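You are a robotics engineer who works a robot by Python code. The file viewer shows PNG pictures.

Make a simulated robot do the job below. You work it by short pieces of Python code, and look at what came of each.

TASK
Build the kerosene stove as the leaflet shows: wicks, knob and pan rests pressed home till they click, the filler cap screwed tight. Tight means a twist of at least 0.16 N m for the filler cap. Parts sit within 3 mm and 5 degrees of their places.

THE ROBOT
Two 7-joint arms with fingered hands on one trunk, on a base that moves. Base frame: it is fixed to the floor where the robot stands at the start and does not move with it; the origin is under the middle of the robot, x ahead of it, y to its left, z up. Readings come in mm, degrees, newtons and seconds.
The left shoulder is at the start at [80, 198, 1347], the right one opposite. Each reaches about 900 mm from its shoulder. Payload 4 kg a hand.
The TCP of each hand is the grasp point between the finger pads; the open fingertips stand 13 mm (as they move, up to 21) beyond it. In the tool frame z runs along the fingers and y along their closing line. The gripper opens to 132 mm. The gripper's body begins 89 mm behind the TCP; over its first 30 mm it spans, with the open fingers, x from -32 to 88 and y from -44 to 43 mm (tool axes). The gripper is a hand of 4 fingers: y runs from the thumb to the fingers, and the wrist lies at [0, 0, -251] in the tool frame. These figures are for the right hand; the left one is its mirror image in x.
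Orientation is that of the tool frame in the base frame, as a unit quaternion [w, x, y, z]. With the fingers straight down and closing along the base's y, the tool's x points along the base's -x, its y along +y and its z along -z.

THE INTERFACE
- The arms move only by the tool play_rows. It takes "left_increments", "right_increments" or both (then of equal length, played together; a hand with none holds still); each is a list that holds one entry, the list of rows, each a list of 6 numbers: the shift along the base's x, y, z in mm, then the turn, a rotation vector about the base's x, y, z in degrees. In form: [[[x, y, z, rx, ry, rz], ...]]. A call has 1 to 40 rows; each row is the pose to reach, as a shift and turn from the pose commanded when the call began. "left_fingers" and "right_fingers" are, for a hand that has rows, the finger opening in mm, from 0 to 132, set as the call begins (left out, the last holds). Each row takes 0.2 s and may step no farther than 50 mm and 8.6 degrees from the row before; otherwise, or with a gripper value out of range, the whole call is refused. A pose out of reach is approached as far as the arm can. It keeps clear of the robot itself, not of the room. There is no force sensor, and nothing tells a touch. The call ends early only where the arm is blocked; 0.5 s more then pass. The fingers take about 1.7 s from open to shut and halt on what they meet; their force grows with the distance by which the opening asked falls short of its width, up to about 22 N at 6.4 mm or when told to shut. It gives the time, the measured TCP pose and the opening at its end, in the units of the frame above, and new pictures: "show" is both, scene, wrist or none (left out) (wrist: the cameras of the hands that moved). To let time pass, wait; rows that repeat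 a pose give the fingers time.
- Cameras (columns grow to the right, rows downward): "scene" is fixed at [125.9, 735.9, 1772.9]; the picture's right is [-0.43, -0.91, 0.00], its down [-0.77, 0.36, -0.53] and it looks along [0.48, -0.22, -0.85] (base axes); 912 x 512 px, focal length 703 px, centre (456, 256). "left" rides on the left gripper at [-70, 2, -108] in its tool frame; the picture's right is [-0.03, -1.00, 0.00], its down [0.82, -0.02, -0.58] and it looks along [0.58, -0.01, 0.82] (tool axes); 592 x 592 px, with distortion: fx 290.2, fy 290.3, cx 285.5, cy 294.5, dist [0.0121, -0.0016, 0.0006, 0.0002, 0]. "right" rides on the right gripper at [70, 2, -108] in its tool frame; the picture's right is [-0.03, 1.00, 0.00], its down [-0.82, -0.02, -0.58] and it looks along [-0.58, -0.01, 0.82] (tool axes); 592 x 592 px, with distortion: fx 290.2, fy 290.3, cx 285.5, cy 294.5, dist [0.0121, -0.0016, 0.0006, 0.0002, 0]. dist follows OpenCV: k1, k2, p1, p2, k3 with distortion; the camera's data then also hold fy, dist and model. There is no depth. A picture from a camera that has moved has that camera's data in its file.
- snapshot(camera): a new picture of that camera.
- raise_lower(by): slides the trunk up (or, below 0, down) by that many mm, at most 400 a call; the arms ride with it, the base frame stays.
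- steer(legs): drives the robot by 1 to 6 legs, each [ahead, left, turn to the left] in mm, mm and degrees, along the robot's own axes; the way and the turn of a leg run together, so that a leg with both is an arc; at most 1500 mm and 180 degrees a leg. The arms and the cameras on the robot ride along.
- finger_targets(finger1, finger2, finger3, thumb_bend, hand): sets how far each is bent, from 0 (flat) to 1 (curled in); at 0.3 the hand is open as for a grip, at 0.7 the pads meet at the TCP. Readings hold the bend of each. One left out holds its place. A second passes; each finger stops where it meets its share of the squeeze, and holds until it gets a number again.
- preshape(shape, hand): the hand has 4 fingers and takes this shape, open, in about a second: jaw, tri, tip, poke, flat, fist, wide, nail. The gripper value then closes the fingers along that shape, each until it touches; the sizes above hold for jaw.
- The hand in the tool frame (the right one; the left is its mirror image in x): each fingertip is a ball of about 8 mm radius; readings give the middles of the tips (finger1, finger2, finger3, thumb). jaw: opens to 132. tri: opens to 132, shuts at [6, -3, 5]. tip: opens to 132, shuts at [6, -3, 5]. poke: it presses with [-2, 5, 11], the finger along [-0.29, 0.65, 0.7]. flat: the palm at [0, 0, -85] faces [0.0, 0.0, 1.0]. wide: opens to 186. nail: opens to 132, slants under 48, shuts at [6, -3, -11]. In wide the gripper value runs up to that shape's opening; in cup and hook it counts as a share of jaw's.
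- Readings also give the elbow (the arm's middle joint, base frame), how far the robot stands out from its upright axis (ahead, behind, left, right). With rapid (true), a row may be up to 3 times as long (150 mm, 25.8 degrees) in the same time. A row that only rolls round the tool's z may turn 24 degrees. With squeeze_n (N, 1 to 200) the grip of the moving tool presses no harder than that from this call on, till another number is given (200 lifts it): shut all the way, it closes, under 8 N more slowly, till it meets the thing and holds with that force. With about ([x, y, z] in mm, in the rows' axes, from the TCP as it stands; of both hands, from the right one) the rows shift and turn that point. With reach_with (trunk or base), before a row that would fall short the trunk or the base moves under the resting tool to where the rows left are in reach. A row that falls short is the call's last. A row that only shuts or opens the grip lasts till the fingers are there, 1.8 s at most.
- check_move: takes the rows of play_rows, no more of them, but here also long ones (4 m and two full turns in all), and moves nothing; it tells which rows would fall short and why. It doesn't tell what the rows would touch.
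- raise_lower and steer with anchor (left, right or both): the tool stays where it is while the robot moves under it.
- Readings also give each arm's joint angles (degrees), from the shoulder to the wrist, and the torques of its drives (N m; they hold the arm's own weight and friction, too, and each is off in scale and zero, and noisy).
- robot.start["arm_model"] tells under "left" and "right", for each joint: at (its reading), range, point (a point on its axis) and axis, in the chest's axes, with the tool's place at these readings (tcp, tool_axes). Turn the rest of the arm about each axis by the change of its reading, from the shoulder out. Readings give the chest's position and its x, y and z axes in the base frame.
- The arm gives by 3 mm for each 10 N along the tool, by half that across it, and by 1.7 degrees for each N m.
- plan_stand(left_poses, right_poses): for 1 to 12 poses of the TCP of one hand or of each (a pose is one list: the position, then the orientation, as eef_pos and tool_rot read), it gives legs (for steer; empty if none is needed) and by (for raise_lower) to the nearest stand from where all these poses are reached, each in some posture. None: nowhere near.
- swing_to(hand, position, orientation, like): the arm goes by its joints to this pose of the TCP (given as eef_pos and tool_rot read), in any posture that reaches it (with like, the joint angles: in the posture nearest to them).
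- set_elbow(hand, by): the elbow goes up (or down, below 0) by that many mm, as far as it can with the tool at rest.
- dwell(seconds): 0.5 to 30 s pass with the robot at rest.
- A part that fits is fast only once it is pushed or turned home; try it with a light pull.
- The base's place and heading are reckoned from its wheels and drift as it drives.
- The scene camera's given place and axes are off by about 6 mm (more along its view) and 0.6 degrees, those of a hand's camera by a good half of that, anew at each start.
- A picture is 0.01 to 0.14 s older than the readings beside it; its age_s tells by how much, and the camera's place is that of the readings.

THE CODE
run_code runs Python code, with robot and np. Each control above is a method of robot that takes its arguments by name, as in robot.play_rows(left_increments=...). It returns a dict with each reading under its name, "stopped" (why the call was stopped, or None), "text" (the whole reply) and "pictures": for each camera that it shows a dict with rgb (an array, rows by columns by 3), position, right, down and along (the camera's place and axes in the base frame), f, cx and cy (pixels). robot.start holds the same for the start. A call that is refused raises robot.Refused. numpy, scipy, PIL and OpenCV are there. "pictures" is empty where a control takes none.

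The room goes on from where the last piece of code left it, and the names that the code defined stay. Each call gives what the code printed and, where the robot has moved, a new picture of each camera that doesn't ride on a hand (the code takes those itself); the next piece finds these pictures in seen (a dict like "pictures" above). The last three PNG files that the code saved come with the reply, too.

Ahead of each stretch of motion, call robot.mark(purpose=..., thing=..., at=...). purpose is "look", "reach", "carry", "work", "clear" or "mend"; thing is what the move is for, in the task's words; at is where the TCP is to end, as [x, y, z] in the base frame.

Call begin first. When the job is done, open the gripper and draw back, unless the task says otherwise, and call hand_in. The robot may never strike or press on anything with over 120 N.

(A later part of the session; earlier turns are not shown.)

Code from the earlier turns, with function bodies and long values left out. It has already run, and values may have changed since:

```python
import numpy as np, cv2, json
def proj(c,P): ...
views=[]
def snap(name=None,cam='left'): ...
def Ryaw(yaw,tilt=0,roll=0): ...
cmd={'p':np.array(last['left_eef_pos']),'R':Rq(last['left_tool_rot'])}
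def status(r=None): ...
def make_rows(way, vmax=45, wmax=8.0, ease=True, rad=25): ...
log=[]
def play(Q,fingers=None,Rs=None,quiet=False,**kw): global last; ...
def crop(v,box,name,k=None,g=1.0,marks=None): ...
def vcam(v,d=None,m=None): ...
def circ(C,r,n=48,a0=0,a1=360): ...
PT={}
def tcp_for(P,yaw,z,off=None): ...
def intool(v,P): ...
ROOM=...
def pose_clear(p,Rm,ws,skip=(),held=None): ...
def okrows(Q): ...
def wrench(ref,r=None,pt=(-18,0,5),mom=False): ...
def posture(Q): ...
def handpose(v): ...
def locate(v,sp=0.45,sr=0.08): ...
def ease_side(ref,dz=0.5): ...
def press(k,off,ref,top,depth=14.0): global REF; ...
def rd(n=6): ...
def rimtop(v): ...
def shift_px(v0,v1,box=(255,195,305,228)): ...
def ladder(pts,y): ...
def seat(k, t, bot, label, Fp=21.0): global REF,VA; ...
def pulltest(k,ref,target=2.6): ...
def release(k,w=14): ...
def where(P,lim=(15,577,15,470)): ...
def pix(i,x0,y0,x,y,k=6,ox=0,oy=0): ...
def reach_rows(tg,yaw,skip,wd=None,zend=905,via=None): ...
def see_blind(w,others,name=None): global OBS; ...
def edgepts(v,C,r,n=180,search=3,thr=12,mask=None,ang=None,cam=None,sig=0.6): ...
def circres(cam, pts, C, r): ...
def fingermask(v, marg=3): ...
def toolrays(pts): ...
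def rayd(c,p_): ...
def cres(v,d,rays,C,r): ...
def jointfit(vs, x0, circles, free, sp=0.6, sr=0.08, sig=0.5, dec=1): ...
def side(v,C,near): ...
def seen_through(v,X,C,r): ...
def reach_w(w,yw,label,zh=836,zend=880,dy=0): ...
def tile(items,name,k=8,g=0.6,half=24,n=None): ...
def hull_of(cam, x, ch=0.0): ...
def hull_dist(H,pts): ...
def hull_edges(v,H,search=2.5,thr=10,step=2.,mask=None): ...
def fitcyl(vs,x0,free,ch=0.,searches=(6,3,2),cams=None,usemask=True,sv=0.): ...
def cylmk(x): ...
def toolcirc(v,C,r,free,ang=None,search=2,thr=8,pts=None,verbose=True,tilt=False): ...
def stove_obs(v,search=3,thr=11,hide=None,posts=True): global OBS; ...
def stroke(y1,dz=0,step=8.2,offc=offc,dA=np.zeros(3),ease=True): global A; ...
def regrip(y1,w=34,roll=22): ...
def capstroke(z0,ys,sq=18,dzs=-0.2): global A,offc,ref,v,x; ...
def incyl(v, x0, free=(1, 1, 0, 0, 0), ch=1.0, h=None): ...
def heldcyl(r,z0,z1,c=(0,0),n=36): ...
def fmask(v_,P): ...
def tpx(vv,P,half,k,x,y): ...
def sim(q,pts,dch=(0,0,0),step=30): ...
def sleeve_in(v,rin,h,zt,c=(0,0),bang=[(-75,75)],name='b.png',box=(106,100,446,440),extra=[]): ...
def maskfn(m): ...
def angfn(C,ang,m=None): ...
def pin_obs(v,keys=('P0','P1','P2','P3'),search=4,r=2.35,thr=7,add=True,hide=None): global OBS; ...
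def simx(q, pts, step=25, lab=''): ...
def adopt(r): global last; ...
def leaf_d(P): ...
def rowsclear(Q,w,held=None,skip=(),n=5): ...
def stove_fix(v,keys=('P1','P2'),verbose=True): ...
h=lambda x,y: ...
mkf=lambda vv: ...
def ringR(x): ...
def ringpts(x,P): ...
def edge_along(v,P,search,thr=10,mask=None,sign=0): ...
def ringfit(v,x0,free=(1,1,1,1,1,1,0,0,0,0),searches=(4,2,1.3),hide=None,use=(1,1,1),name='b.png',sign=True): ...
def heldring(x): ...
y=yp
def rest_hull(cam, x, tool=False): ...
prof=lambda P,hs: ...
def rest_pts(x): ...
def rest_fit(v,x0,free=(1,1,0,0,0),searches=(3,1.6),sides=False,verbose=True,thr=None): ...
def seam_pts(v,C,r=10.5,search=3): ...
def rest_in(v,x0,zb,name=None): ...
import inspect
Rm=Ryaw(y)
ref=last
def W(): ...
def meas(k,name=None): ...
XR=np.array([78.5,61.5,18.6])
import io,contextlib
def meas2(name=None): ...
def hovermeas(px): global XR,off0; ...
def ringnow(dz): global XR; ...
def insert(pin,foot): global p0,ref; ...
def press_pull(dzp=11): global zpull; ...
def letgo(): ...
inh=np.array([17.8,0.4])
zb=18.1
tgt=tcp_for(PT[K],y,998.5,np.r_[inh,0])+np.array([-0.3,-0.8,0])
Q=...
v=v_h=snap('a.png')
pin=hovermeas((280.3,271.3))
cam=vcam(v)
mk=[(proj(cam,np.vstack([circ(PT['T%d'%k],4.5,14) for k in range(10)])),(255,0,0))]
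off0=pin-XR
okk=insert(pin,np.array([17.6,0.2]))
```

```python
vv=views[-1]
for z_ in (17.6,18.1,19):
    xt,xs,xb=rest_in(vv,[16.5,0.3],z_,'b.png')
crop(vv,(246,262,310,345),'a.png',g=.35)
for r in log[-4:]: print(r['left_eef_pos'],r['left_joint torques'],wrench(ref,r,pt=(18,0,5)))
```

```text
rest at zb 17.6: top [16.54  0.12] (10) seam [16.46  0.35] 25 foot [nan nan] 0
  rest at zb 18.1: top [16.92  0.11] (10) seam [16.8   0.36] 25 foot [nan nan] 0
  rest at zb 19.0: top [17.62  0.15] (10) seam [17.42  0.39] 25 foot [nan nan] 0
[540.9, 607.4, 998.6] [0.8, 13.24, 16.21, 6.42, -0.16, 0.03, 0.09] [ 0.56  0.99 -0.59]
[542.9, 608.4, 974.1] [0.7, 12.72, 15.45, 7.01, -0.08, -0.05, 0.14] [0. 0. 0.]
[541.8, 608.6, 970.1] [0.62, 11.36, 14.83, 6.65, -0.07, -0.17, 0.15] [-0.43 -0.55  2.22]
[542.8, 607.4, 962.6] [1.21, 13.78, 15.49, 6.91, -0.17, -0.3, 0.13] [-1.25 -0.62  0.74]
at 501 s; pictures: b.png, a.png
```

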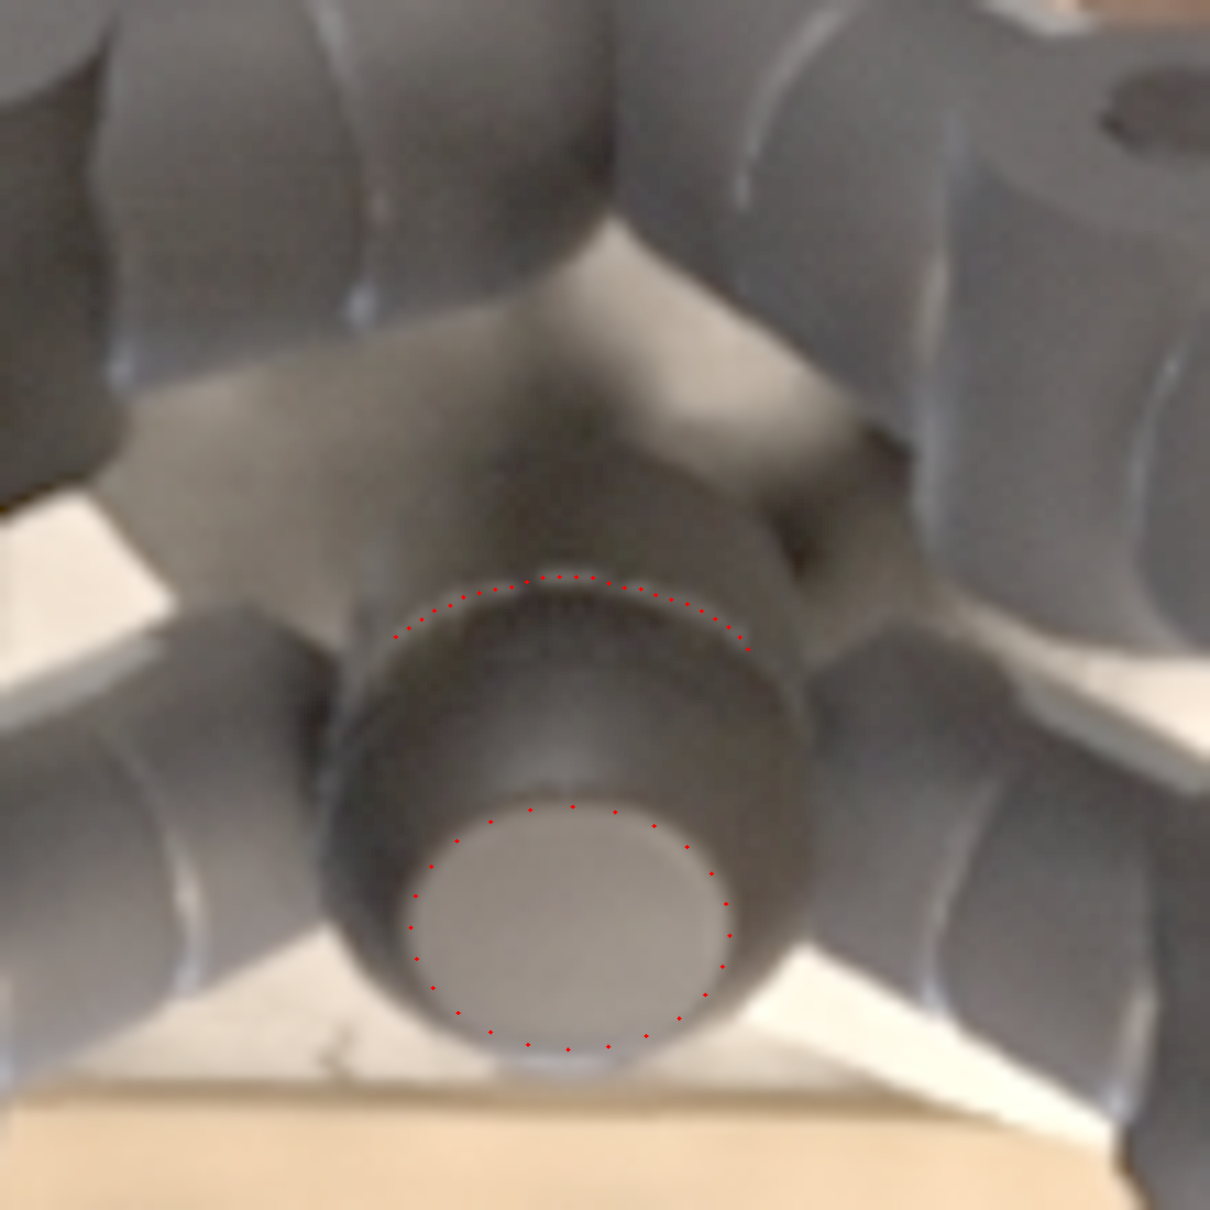

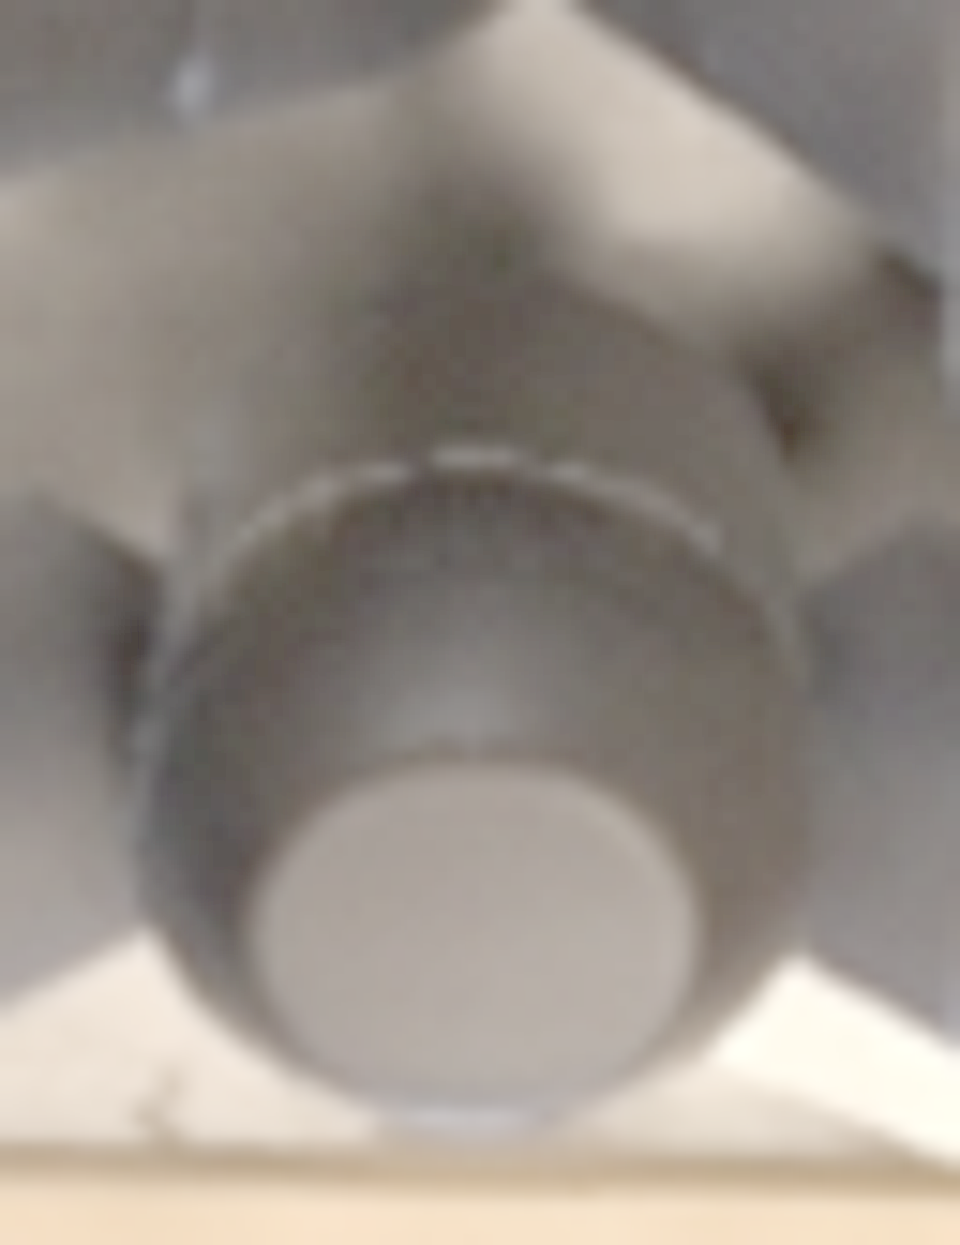

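```python
def meas2(name=None,x0=None):
    global XS
    vv=snap()
    with contextlib.redirect_stdout(io.StringIO()):
        best=None
        for g in (16.5,18,19.5):
            xt,xs,xb=rest_in(vv,[g,0.3],17.5)
            E=seam_pts(vv,np.r_[xs[:2],4.5],search=1.5)
            if best is None or len(E)>best[0]: best=(len(E),xs[:2])
        xt,xs,xb=rest_in(vv,best[1],17.5,name)
        xr=ringfit(vv,[*XR,0,0,0],free=(1,1,1,0,1,1,0,0,0,0),use=(1,1,0),name=None)
    XR[:]=xr[:3]
    pin=ringpts(xr,np.array([[off0[0],off0[1],0]]))[0]
    zb_=17.5-(xs[0]-pin[0])/0.79
    print('   top',xt[:2].round(2),'seam',xs[:2].round(2),'zb~%.1f'%zb_,'ring',xr[:6].round(2),'pin foot',pin.round(2),'gap %.2f'%(pin[2]-zb_),vv['tips'][1:3].tolist())
p0=cmd['p']+Rm.apply([1.0,0.1,0])-[0,0,1.0]
play(ladder([p0],y)); W(); meas2('b.png')
```

```text
t 501.4 stop None tcp [542.7, 608.0, 960.9] err [-0.17  1.68 -0.21] yaw -80.6 zax [0.07 0.09] w 14.2 bend [0.72, 0.66, 0.66, 0.67]
   tips [[-17.4, 5.3, 1.3], [18.0, 15.0, 4.8], [17.5, -14.8, 4.4], [-18.9, -7.1, 2.2]] j [87.6, -13.0, 53.6, 65.8, 129.8, 134.8, -97.9] tq [0.89, 12.17, 15.04, 6.99, -0.09, -0.05, 0.12] chest z 1428.2
   F [0.11 0.23 0.39] z 960.9
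   top [17.46  0.05] seam [16.92  0.32] zb~17.9 ring [-41.36 -60.08  18.7    0.    -1.67   2.24] pin foot [17.26  0.19 14.65] gap -3.28 [[18.0, 15.0, 4.8], [17.5, -14.8, 4.4]]
at 501 s; pictures: scene, b.png
```

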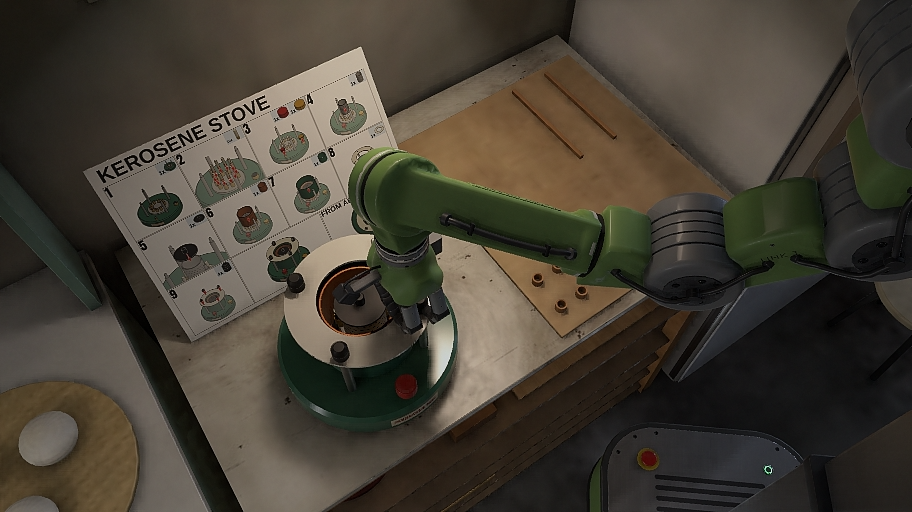

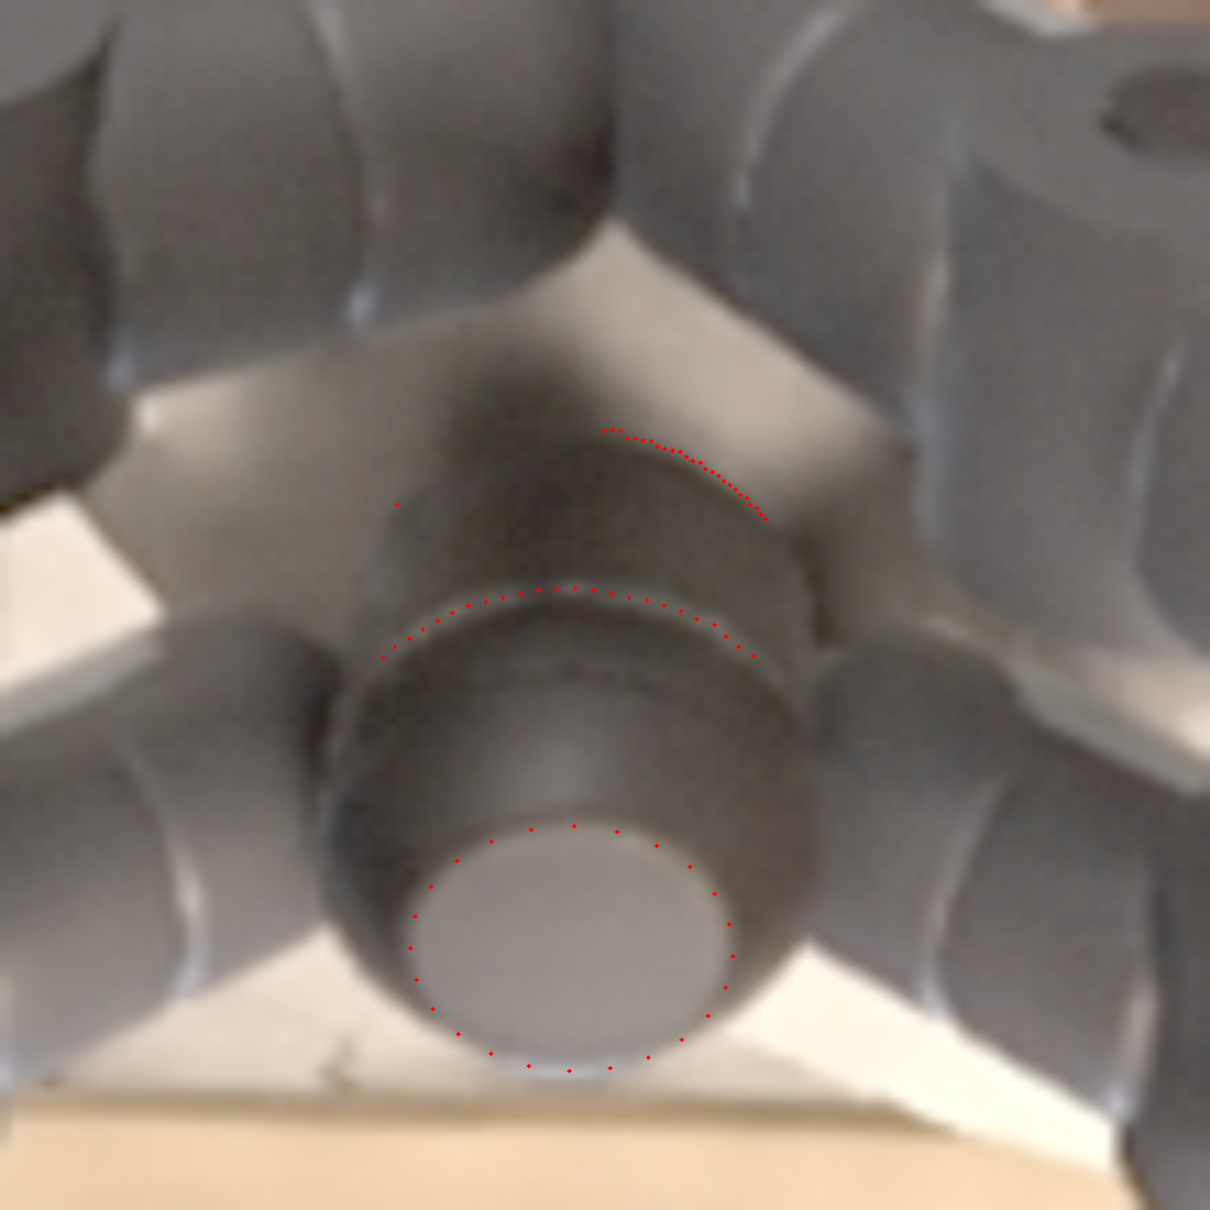

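```python
_m2=inspect.getsource(meas2).replace("free=(1,1,1,0,1,1,0,0,0,0)","free=(1,1,1,0,0,0,0,0,0,0)"); exec(_m2)
XR[:]=[-41.4,-60.1,19.2]; meas2()
def press_pull(dzp=11,z=2.0):
    global zpull
    robot.mark(purpose='work',thing='pan rest',at=[round(p0[0]),round(p0[1]),958])
    play(ladder([p0-[0,0,z_] for z_ in (3,6,dzp-2,dzp)],y),quiet=True); w=W(); XR[2]-=3; meas2('a.png')
    if w[2]<13:
        dzp+=min(3.5,(16-w[2])/1.8); play(ladder([p0-[0,0,dzp]],y),quiet=True); w=W(); meas2('a.png')
    play(ladder([p0-[0,0,z_] for z_ in (7,z+1.8,z)],y),quiet=True); w=W(); XR[2]+=1.5; meas2('b.png')
    for i in range(3):
        if w[2]<-2.8: break
        z-=float(np.clip((w[2]+3.6)/2.2,0.6,1.5))
        play(ladder([p0-[0,0,z]],y),quiet=True); w=W(); meas2('b.png')
    zpull=z; print('z',z); status()
    for r in log[-6:]: print(r['left_eef_pos'],r['left_joint torques'])
press_pull(11,1.5)
```

```text
top [17.46  0.05] seam [16.93  0.32] zb~17.9 ring [-41.45 -60.12  17.75   0.     0.     0.  ] pin foot [17.28  0.18 17.75] gap -0.19 [[18.0, 15.0, 4.8], [17.5, -14.8, 4.4]]
   F [-1.27  0.13 14.79] z 957.4
   top [19.44 -0.08] seam [18.1  0.2] zb~15.7 ring [-42.09 -60.15  15.15   0.     0.     0.  ] pin foot [16.64  0.15 15.15] gap -0.51 [[17.3, 14.4, 3.8], [17.5, -14.8, 4.4]]
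   F [-1.85 -0.36 -1.35] z 958.8
   top [17.65  0.26] seam [17.02  0.45] zb~17.0 ring [-42.1  -60.08  16.08   0.     0.     0.  ] pin foot [16.63  0.22 16.08] gap -0.92 [[17.7, 15.1, 4.6], [17.5, -14.8, 4.4]]
   F [-2.48  0.34 -3.59] z 959.0
   top [17.66  0.18] seam [17.07  0.39] zb~17.1 ring [-41.97 -60.1   16.21   0.     0.     0.  ] pin foot [16.75  0.19 16.21] gap -0.89 [[17.7, 15.1, 4.2], [17.5, -14.8, 4.4]]
z 0.4772727272727273
t 504.5 stop None tcp [542.1, 607.2, 959.0] err [-0.77  0.88 -1.63] yaw -80.7 zax [-0.09  0.07] w 13.8 bend [0.72, 0.66, 0.66, 0.68]
   tips [[-17.4, 5.3, 1.3], [17.7, 15.1, 4.2], [17.5, -14.8, 4.4], [-18.9, -7.1, 2.2]] j [87.6, -13.0, 53.3, 65.8, 130.0, 134.5, -97.7] tq [2.29, 14.64, 17.99, 8.18, -0.45, -0.56, 0.12] chest z 1428.4
[541.8, 608.6, 970.1] [0.62, 11.36, 14.83, 6.65, -0.07, -0.17, 0.15]
[542.8, 607.4, 962.6] [1.21, 13.78, 15.49, 6.91, -0.17, -0.3, 0.13]
[542.7, 608.0, 960.9] [0.89, 12.17, 15.04, 6.99, -0.09, -0.05, 0.12]
[542.4, 607.2, 957.4] [1.71, 7.15, 8.9, 3.16, -0.44, -0.57, 0.14]
[542.2, 607.2, 958.8] [1.44, 14.08, 16.6, 7.67, -0.29, -0.42, 0.16]
[542.1, 607.2, 959.0] [2.29, 14.64, 17.99, 8.18, -0.45, -0.56, 0.12]
at 504 s; pictures: scene, a.png, b.png
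```

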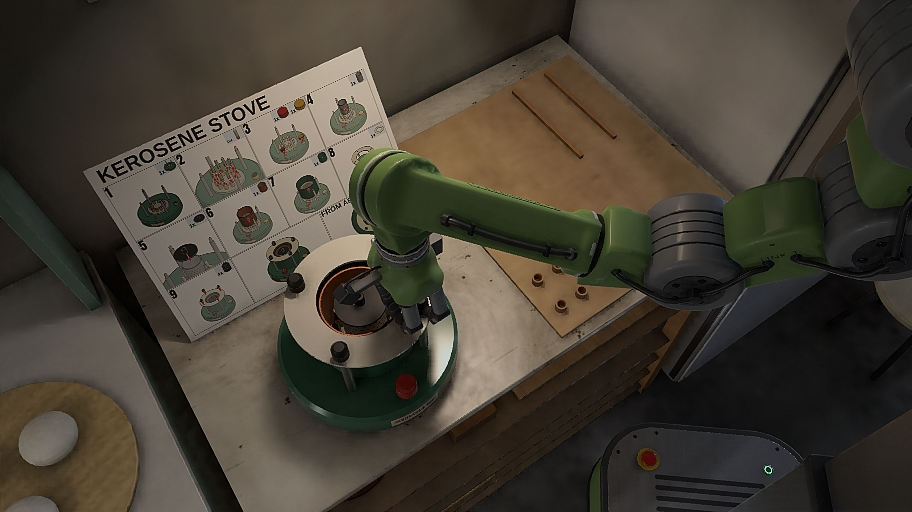

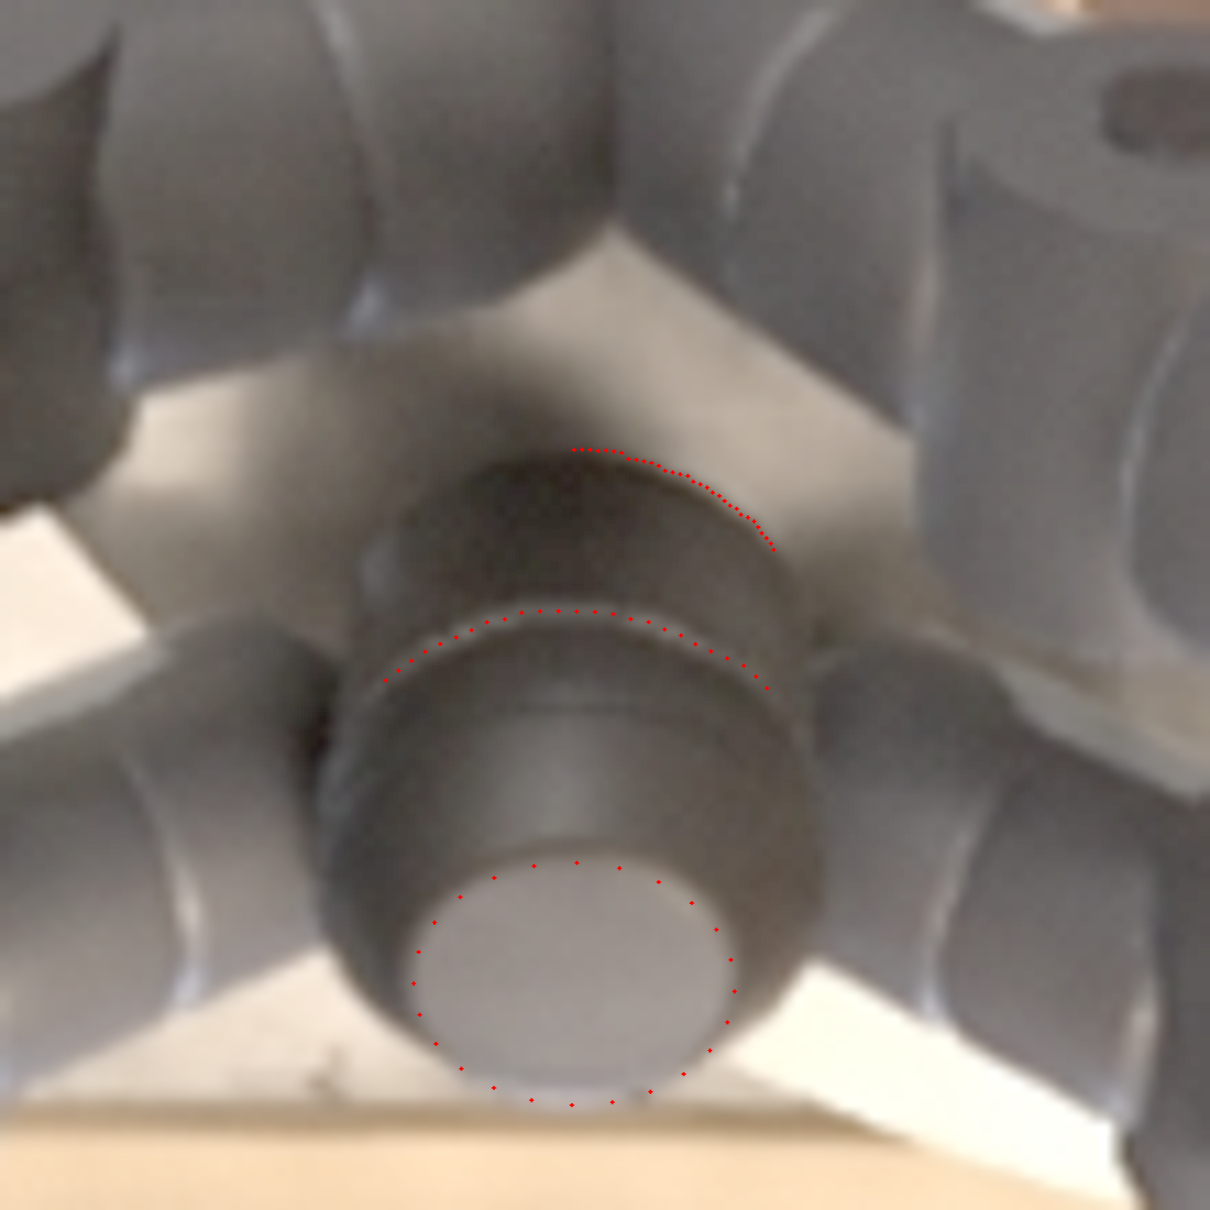

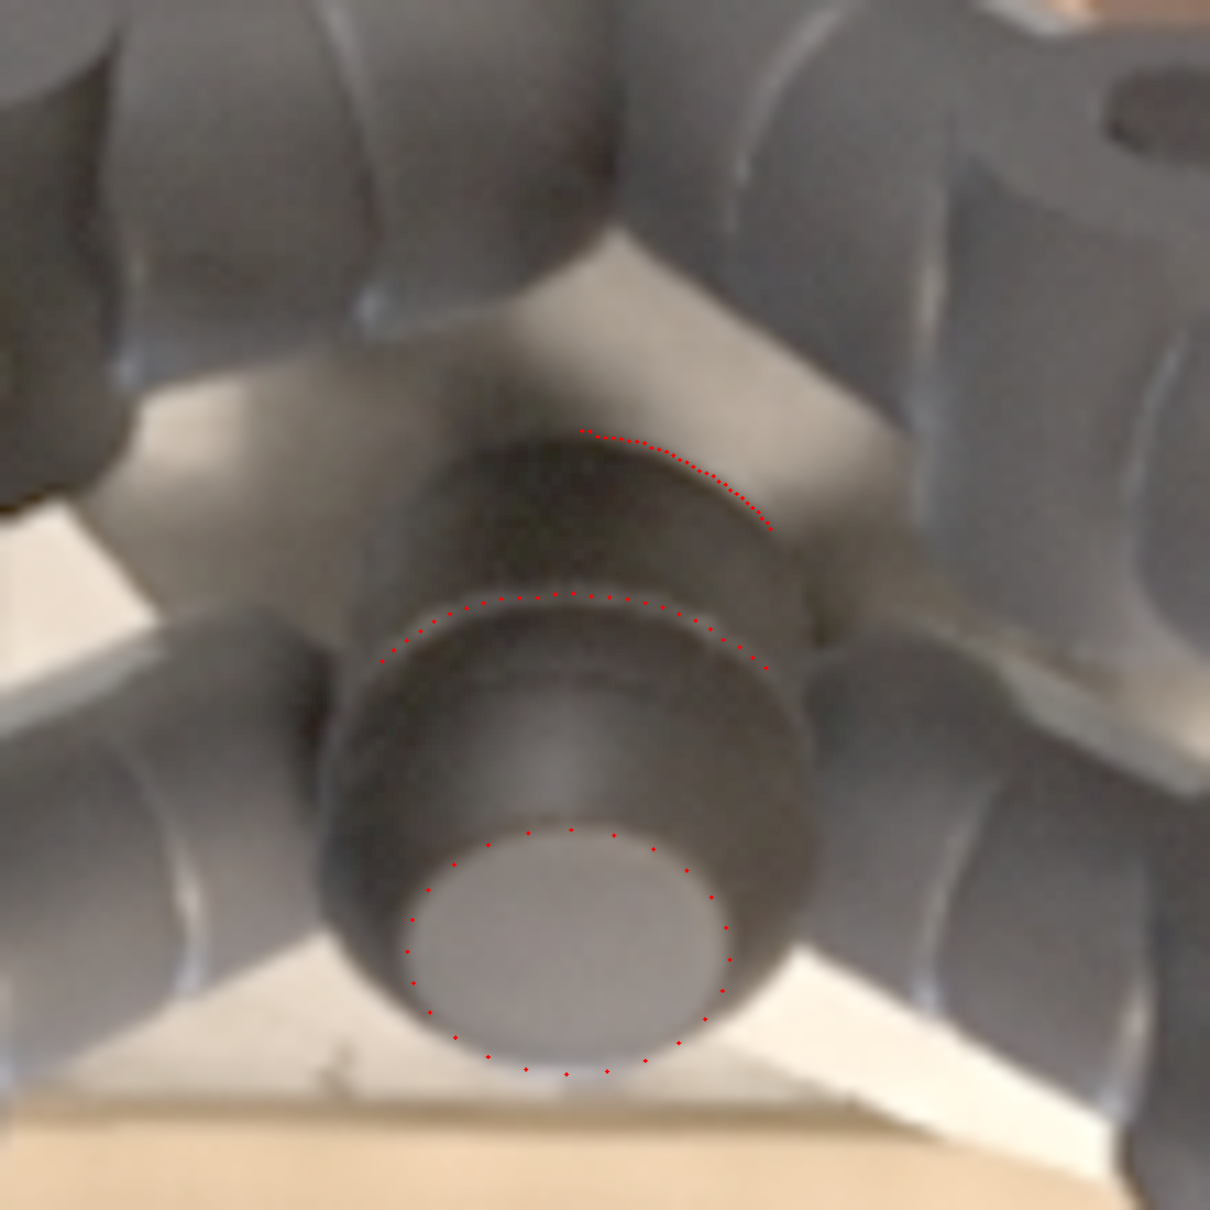

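```python
p0=p0+Rm.apply([1.1,0,0])
play(ladder([p0-[0,0,zpull]],y)); w=W(); meas2('b.png')
```

```text
t 505.2 stop None tcp [542.0, 606.9, 959.2] err [-1.05  1.66 -1.43] yaw -80.7 zax [-0.01  0.16] w 14.5 bend [0.72, 0.66, 0.66, 0.67]
   tips [[-17.4, 5.3, 1.3], [17.7, 15.1, 4.2], [17.5, -14.8, 4.4], [-18.9, -7.1, 2.2]] j [87.5, -13.3, 53.5, 66.1, 129.9, 134.6, -97.6] tq [1.24, 14.94, 17.26, 8.02, -0.08, -0.03, 0.05] chest z 1428.8
   F [-0.16  0.31 -4.2 ] z 959.2
   top [17.15 -0.02] seam [16.62  0.09] zb~17.5 ring [-42.13 -60.35  16.63   0.     0.     0.  ] pin foot [16.59 -0.05 16.63] gap -0.84 [[17.7, 15.1, 4.2], [17.5, -14.8, 4.4]]
at 505 s; pictures: scene, b.png
```

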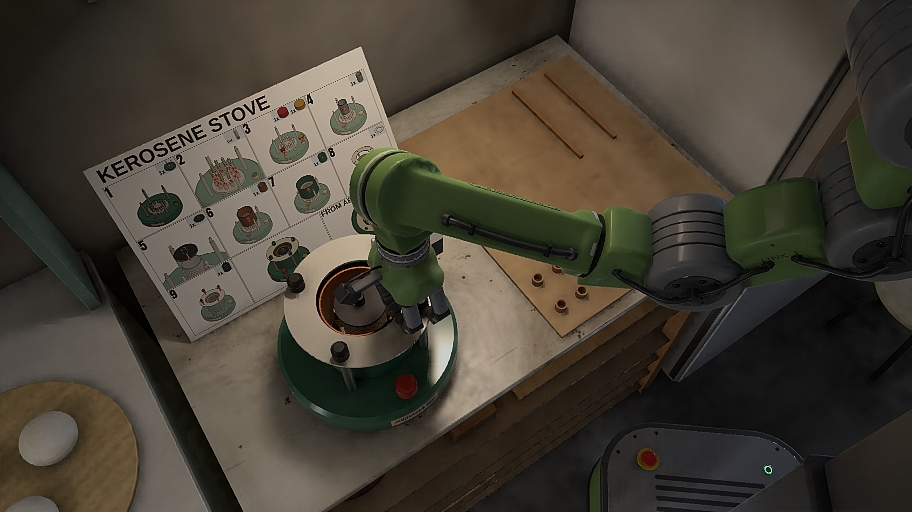

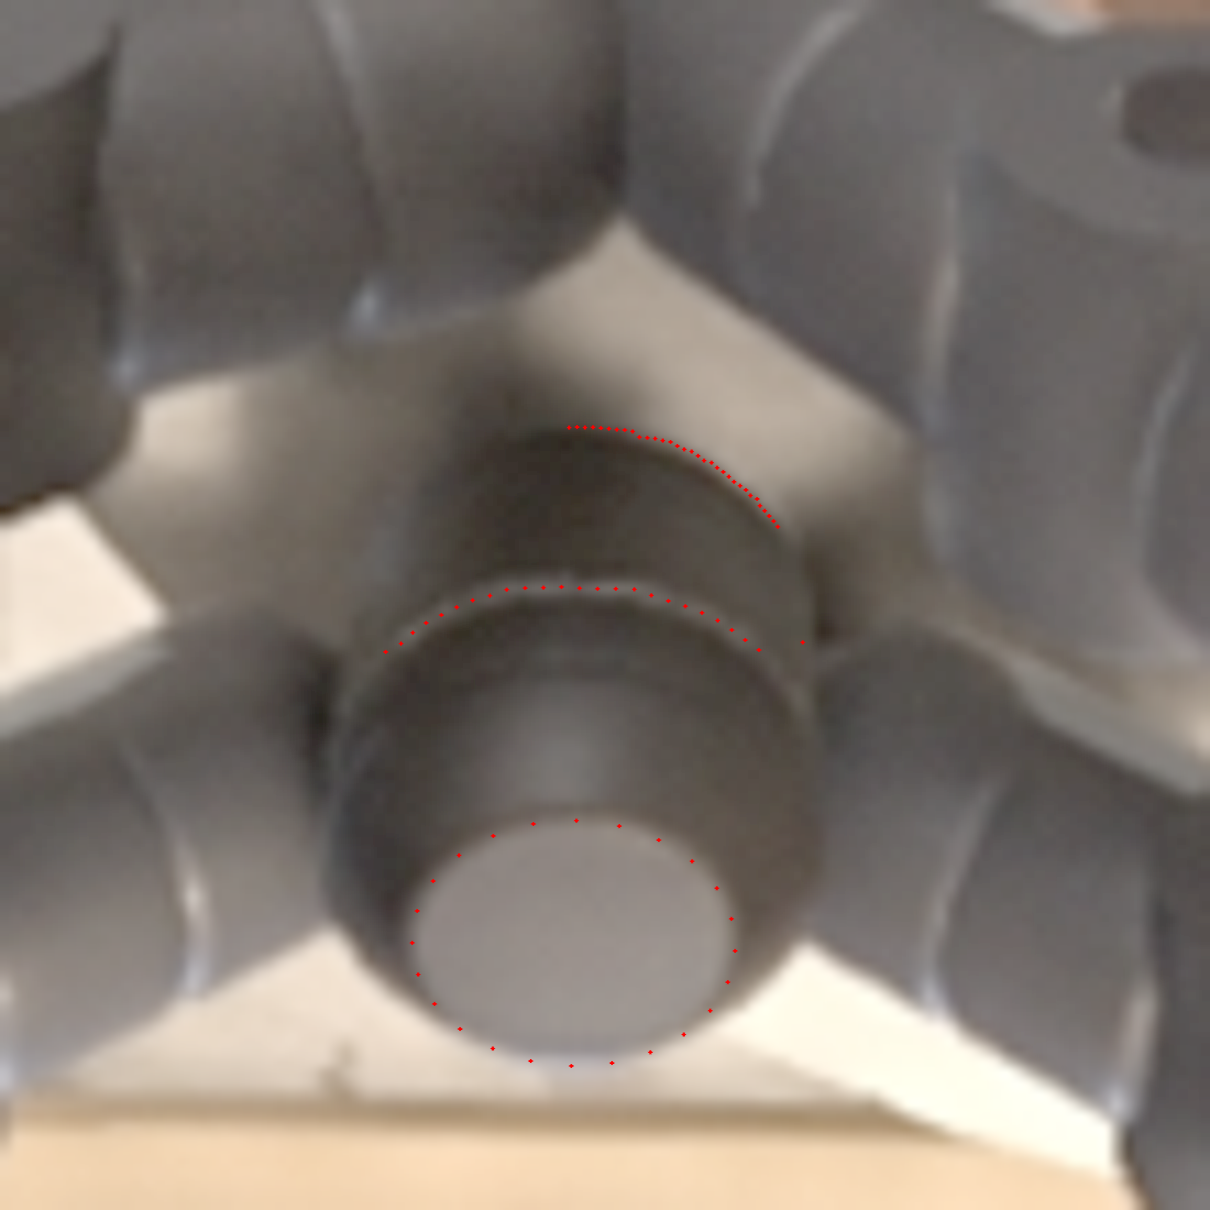

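```python
ROOM['seat2']=(np.r_[PT['P2'][:2],966.5],10.6,966.5)
letgo(); v_s2=views[-1]
y2=40.
for yw in (36,38,40,42,44,46): print(yw,pose_clear(tcp_for(PT['rest1'],yw,804.5,np.array([18.3,0.4,0])),Ryaw(yw),[32,20,10],skip=('rest1','board','table','disc','discknob'))[:2])
hov=tcp_for(PT['rest1'],y2,838,np.array([18.3,0.4,0]))-[0,0.8,0]; print(hov)
Q=np.vstack([ladder([p0+[0,0,5]],y),make_rows([(p0+[0,0,40],y),((610,520,995),y+22),((650,410,960),y+50),((635,250,890),y+98),(hov,y2)],vmax=45,wmax=8.3,rad=50)])
rc=rowsclear(Q,[36],skip=('P2',),n=6); ok=okrows(Q); print(Q.round(0),rc,ok,posture(Q))
```

```text
F [0.8  0.69 0.04] z 958.7
   F [ 0.93  1.75 -1.31] z 959.4
   top [16.8  -0.46] seam [16.05 -0.23] zb~17.2 ring [-42.92 -60.66  16.38   0.     0.     0.  ] pin foot [15.81 -0.36 16.38] gap -0.81 [[18.0, 26.2, 4.8], [17.9, -26.3, 5.0]]
[[-17.6, 25.4, 4.3], [18.0, 26.2, 4.8], [17.9, -26.3, 5.0], [-18.8, -25.6, 4.9]]
36 [(5.1, 'hw4'), (13.3, 'hw9')]
38 [(6.5, 'hw4'), (14.0, 'hw9')]
40 [(7.9, 'hw4'), (14.7, 'hw9')]
42 [(7.7, 'hw4'), (15.3, 'hw9')]
44 [(7.1, 'hw4'), (15.8, 'hw9')]
46 [(6.5, 'hw4'), (16.3, 'hw9')]
[586.92 165.44 838.  ]
[[543. 605. 966. -80.]
 [543. 605. 980. -80.]
 [559. 585. 999. -75.]
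 [584. 553. 997. -67.]
 [606. 521. 993. -59.]
 [621. 489. 985. -51.]
 [633. 456. 975. -42.]
 [643. 425. 964. -34.]
 [648. 395. 953. -26.]
 [646. 367. 941. -18.]
 [643. 340. 929.  -9.]
 [641. 312. 917.  -1.]
 [638. 285. 905.   7.]
 [633. 257. 892.  15.]
 [622. 227. 876.  24.]
 [605. 196. 857.  32.]
 [592. 175. 844.  38.]
 [587. 165. 838.  40.]] [(3.4, 'ring'), (7.2, 'seat2'), (19.2, 'rest1'), (29.4, 'dknob'), (64.3, 'P3'), (67.9, 'U6')] ok zone j1-3 [ 51. -15.  38.] | j4 min 65 j6 max 149 j7 -100..112 | end [  9. -13.   7. 102. 140. 118. 112.]
at 507 s; pictures: scene, b.png
```

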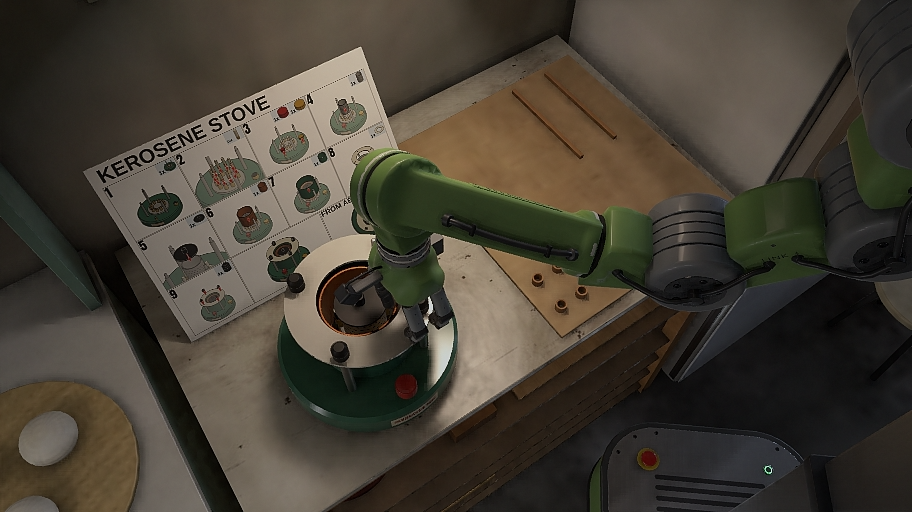

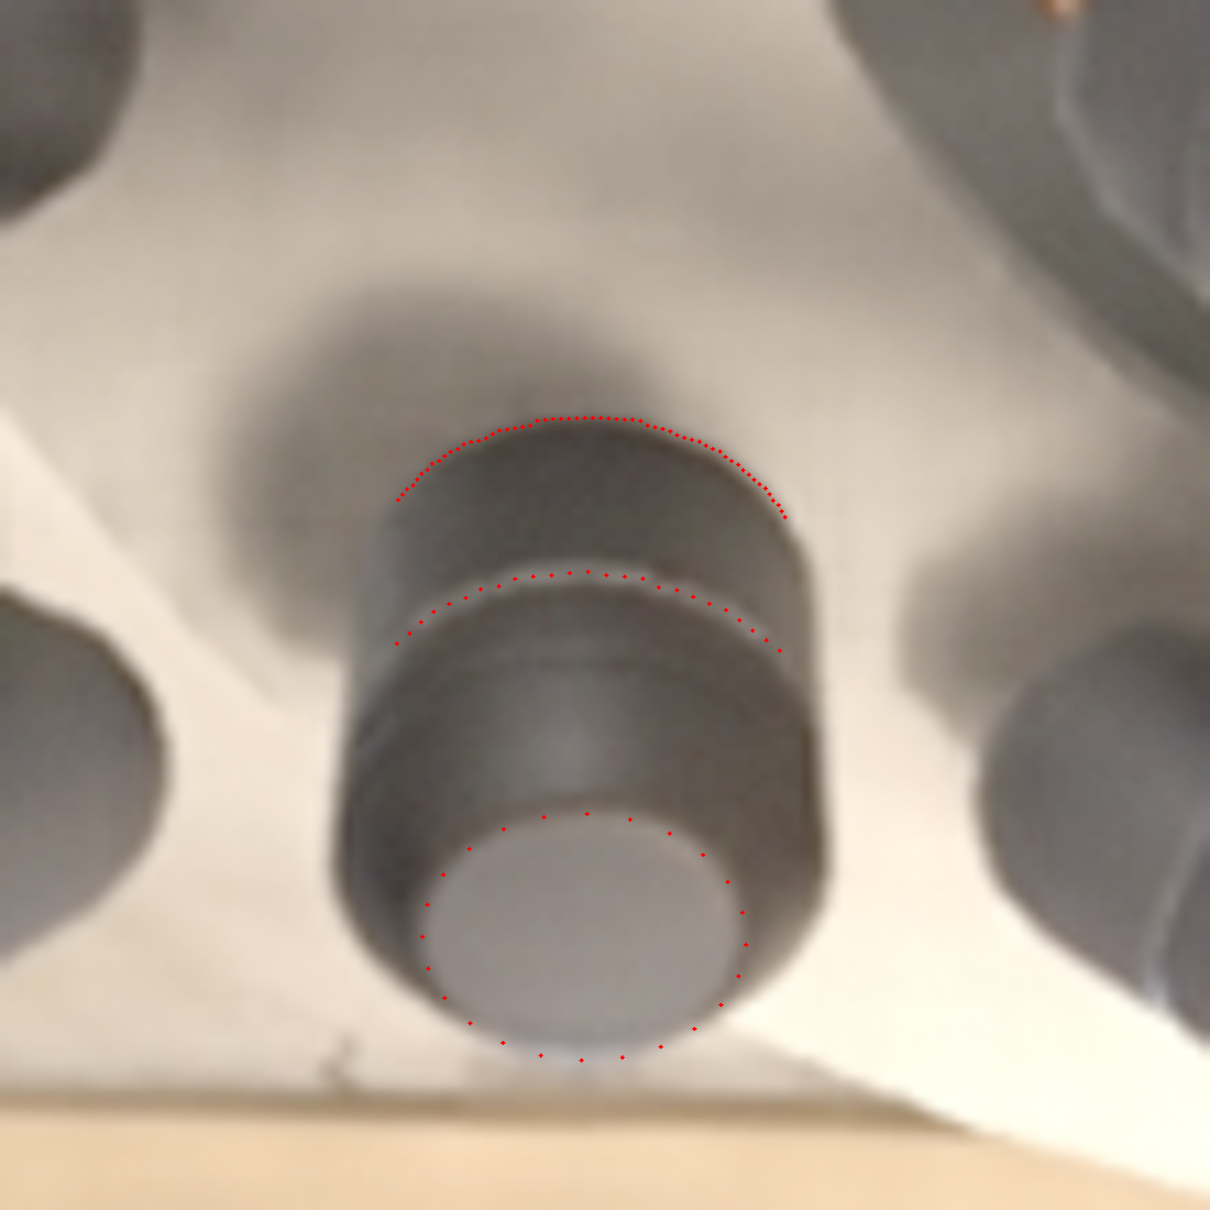

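```python
Q=np.vstack([ladder([p0+[0,0,7]],y),make_rows([(p0+[0,0,46],y),((610,520,997),y+22),((650,410,960),y+50),((635,250,890),y+98),(hov,y2)],vmax=45,wmax=8.3,rad=30)])
rc=rowsclear(Q,[36],skip=('P2',),n=4); ok=okrows(Q); print(Q[:5].round(0),rc,ok)
assert ok=='ok'
robot.mark(purpose='reach',thing='pan rest',at=[587,165,805])
play(Q); y=y2; Rm=Ryaw(y)
v=snap('a.png')
pr=intool(v,np.r_[PT['rest1'][:2],786.4]); print(pr)
x,E,H=rest_fit(v,pr,searches=(6,3,1.6)); 
xt,xs,xb=rest_in(v,x[:2],pr[2]); crop(v,(126,150,436,400),'b.png',g=.6,marks=[E]+[proj(vcam(v),circ(PT[h],9,20)) for h in ('h4','h9','h8')])
```

```text
[[ 543.  605.  968.  -80.]
 [ 543.  605.  978.  -80.]
 [ 553.  592. 1004.  -77.]
 [ 577.  562. 1002.  -69.]
 [ 600.  531.  998.  -61.]] [(3.4, 'ring'), (7.2, 'seat2'), (19.2, 'rest1'), (29.4, 'dknob')] ok
t 511.9 stop None tcp [586.1, 166.2, 837.1] err [-0.82  0.76 -0.9 ] yaw 40.0 zax [ 0.25 -0.03] w 36.3 bend [0.59, 0.59, 0.59, 0.59]
   tips [[-17.1, 26.7, 5.3], [18.0, 26.2, 4.8], [17.9, -26.3, 5.0], [-18.8, -25.6, 4.9]] j [9.4, -14.1, 7.6, 102.2, 140.5, 117.5, 111.7] tq [0.93, 5.75, 9.3, 6.69, -0.11, 0.06, 0.09] chest z 1428.6
[16.99 -0.22 51.07]
rest [17.62 -0.01 51.07  0.    0.  ] n 65 med 0.25
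  rest at zb 51.1: top [18.4  -0.02] (12) seam [17.6   0.06] 24 foot [17.83 -0.03] 51
at 512 s; pictures: scene, a.png, b.png
```

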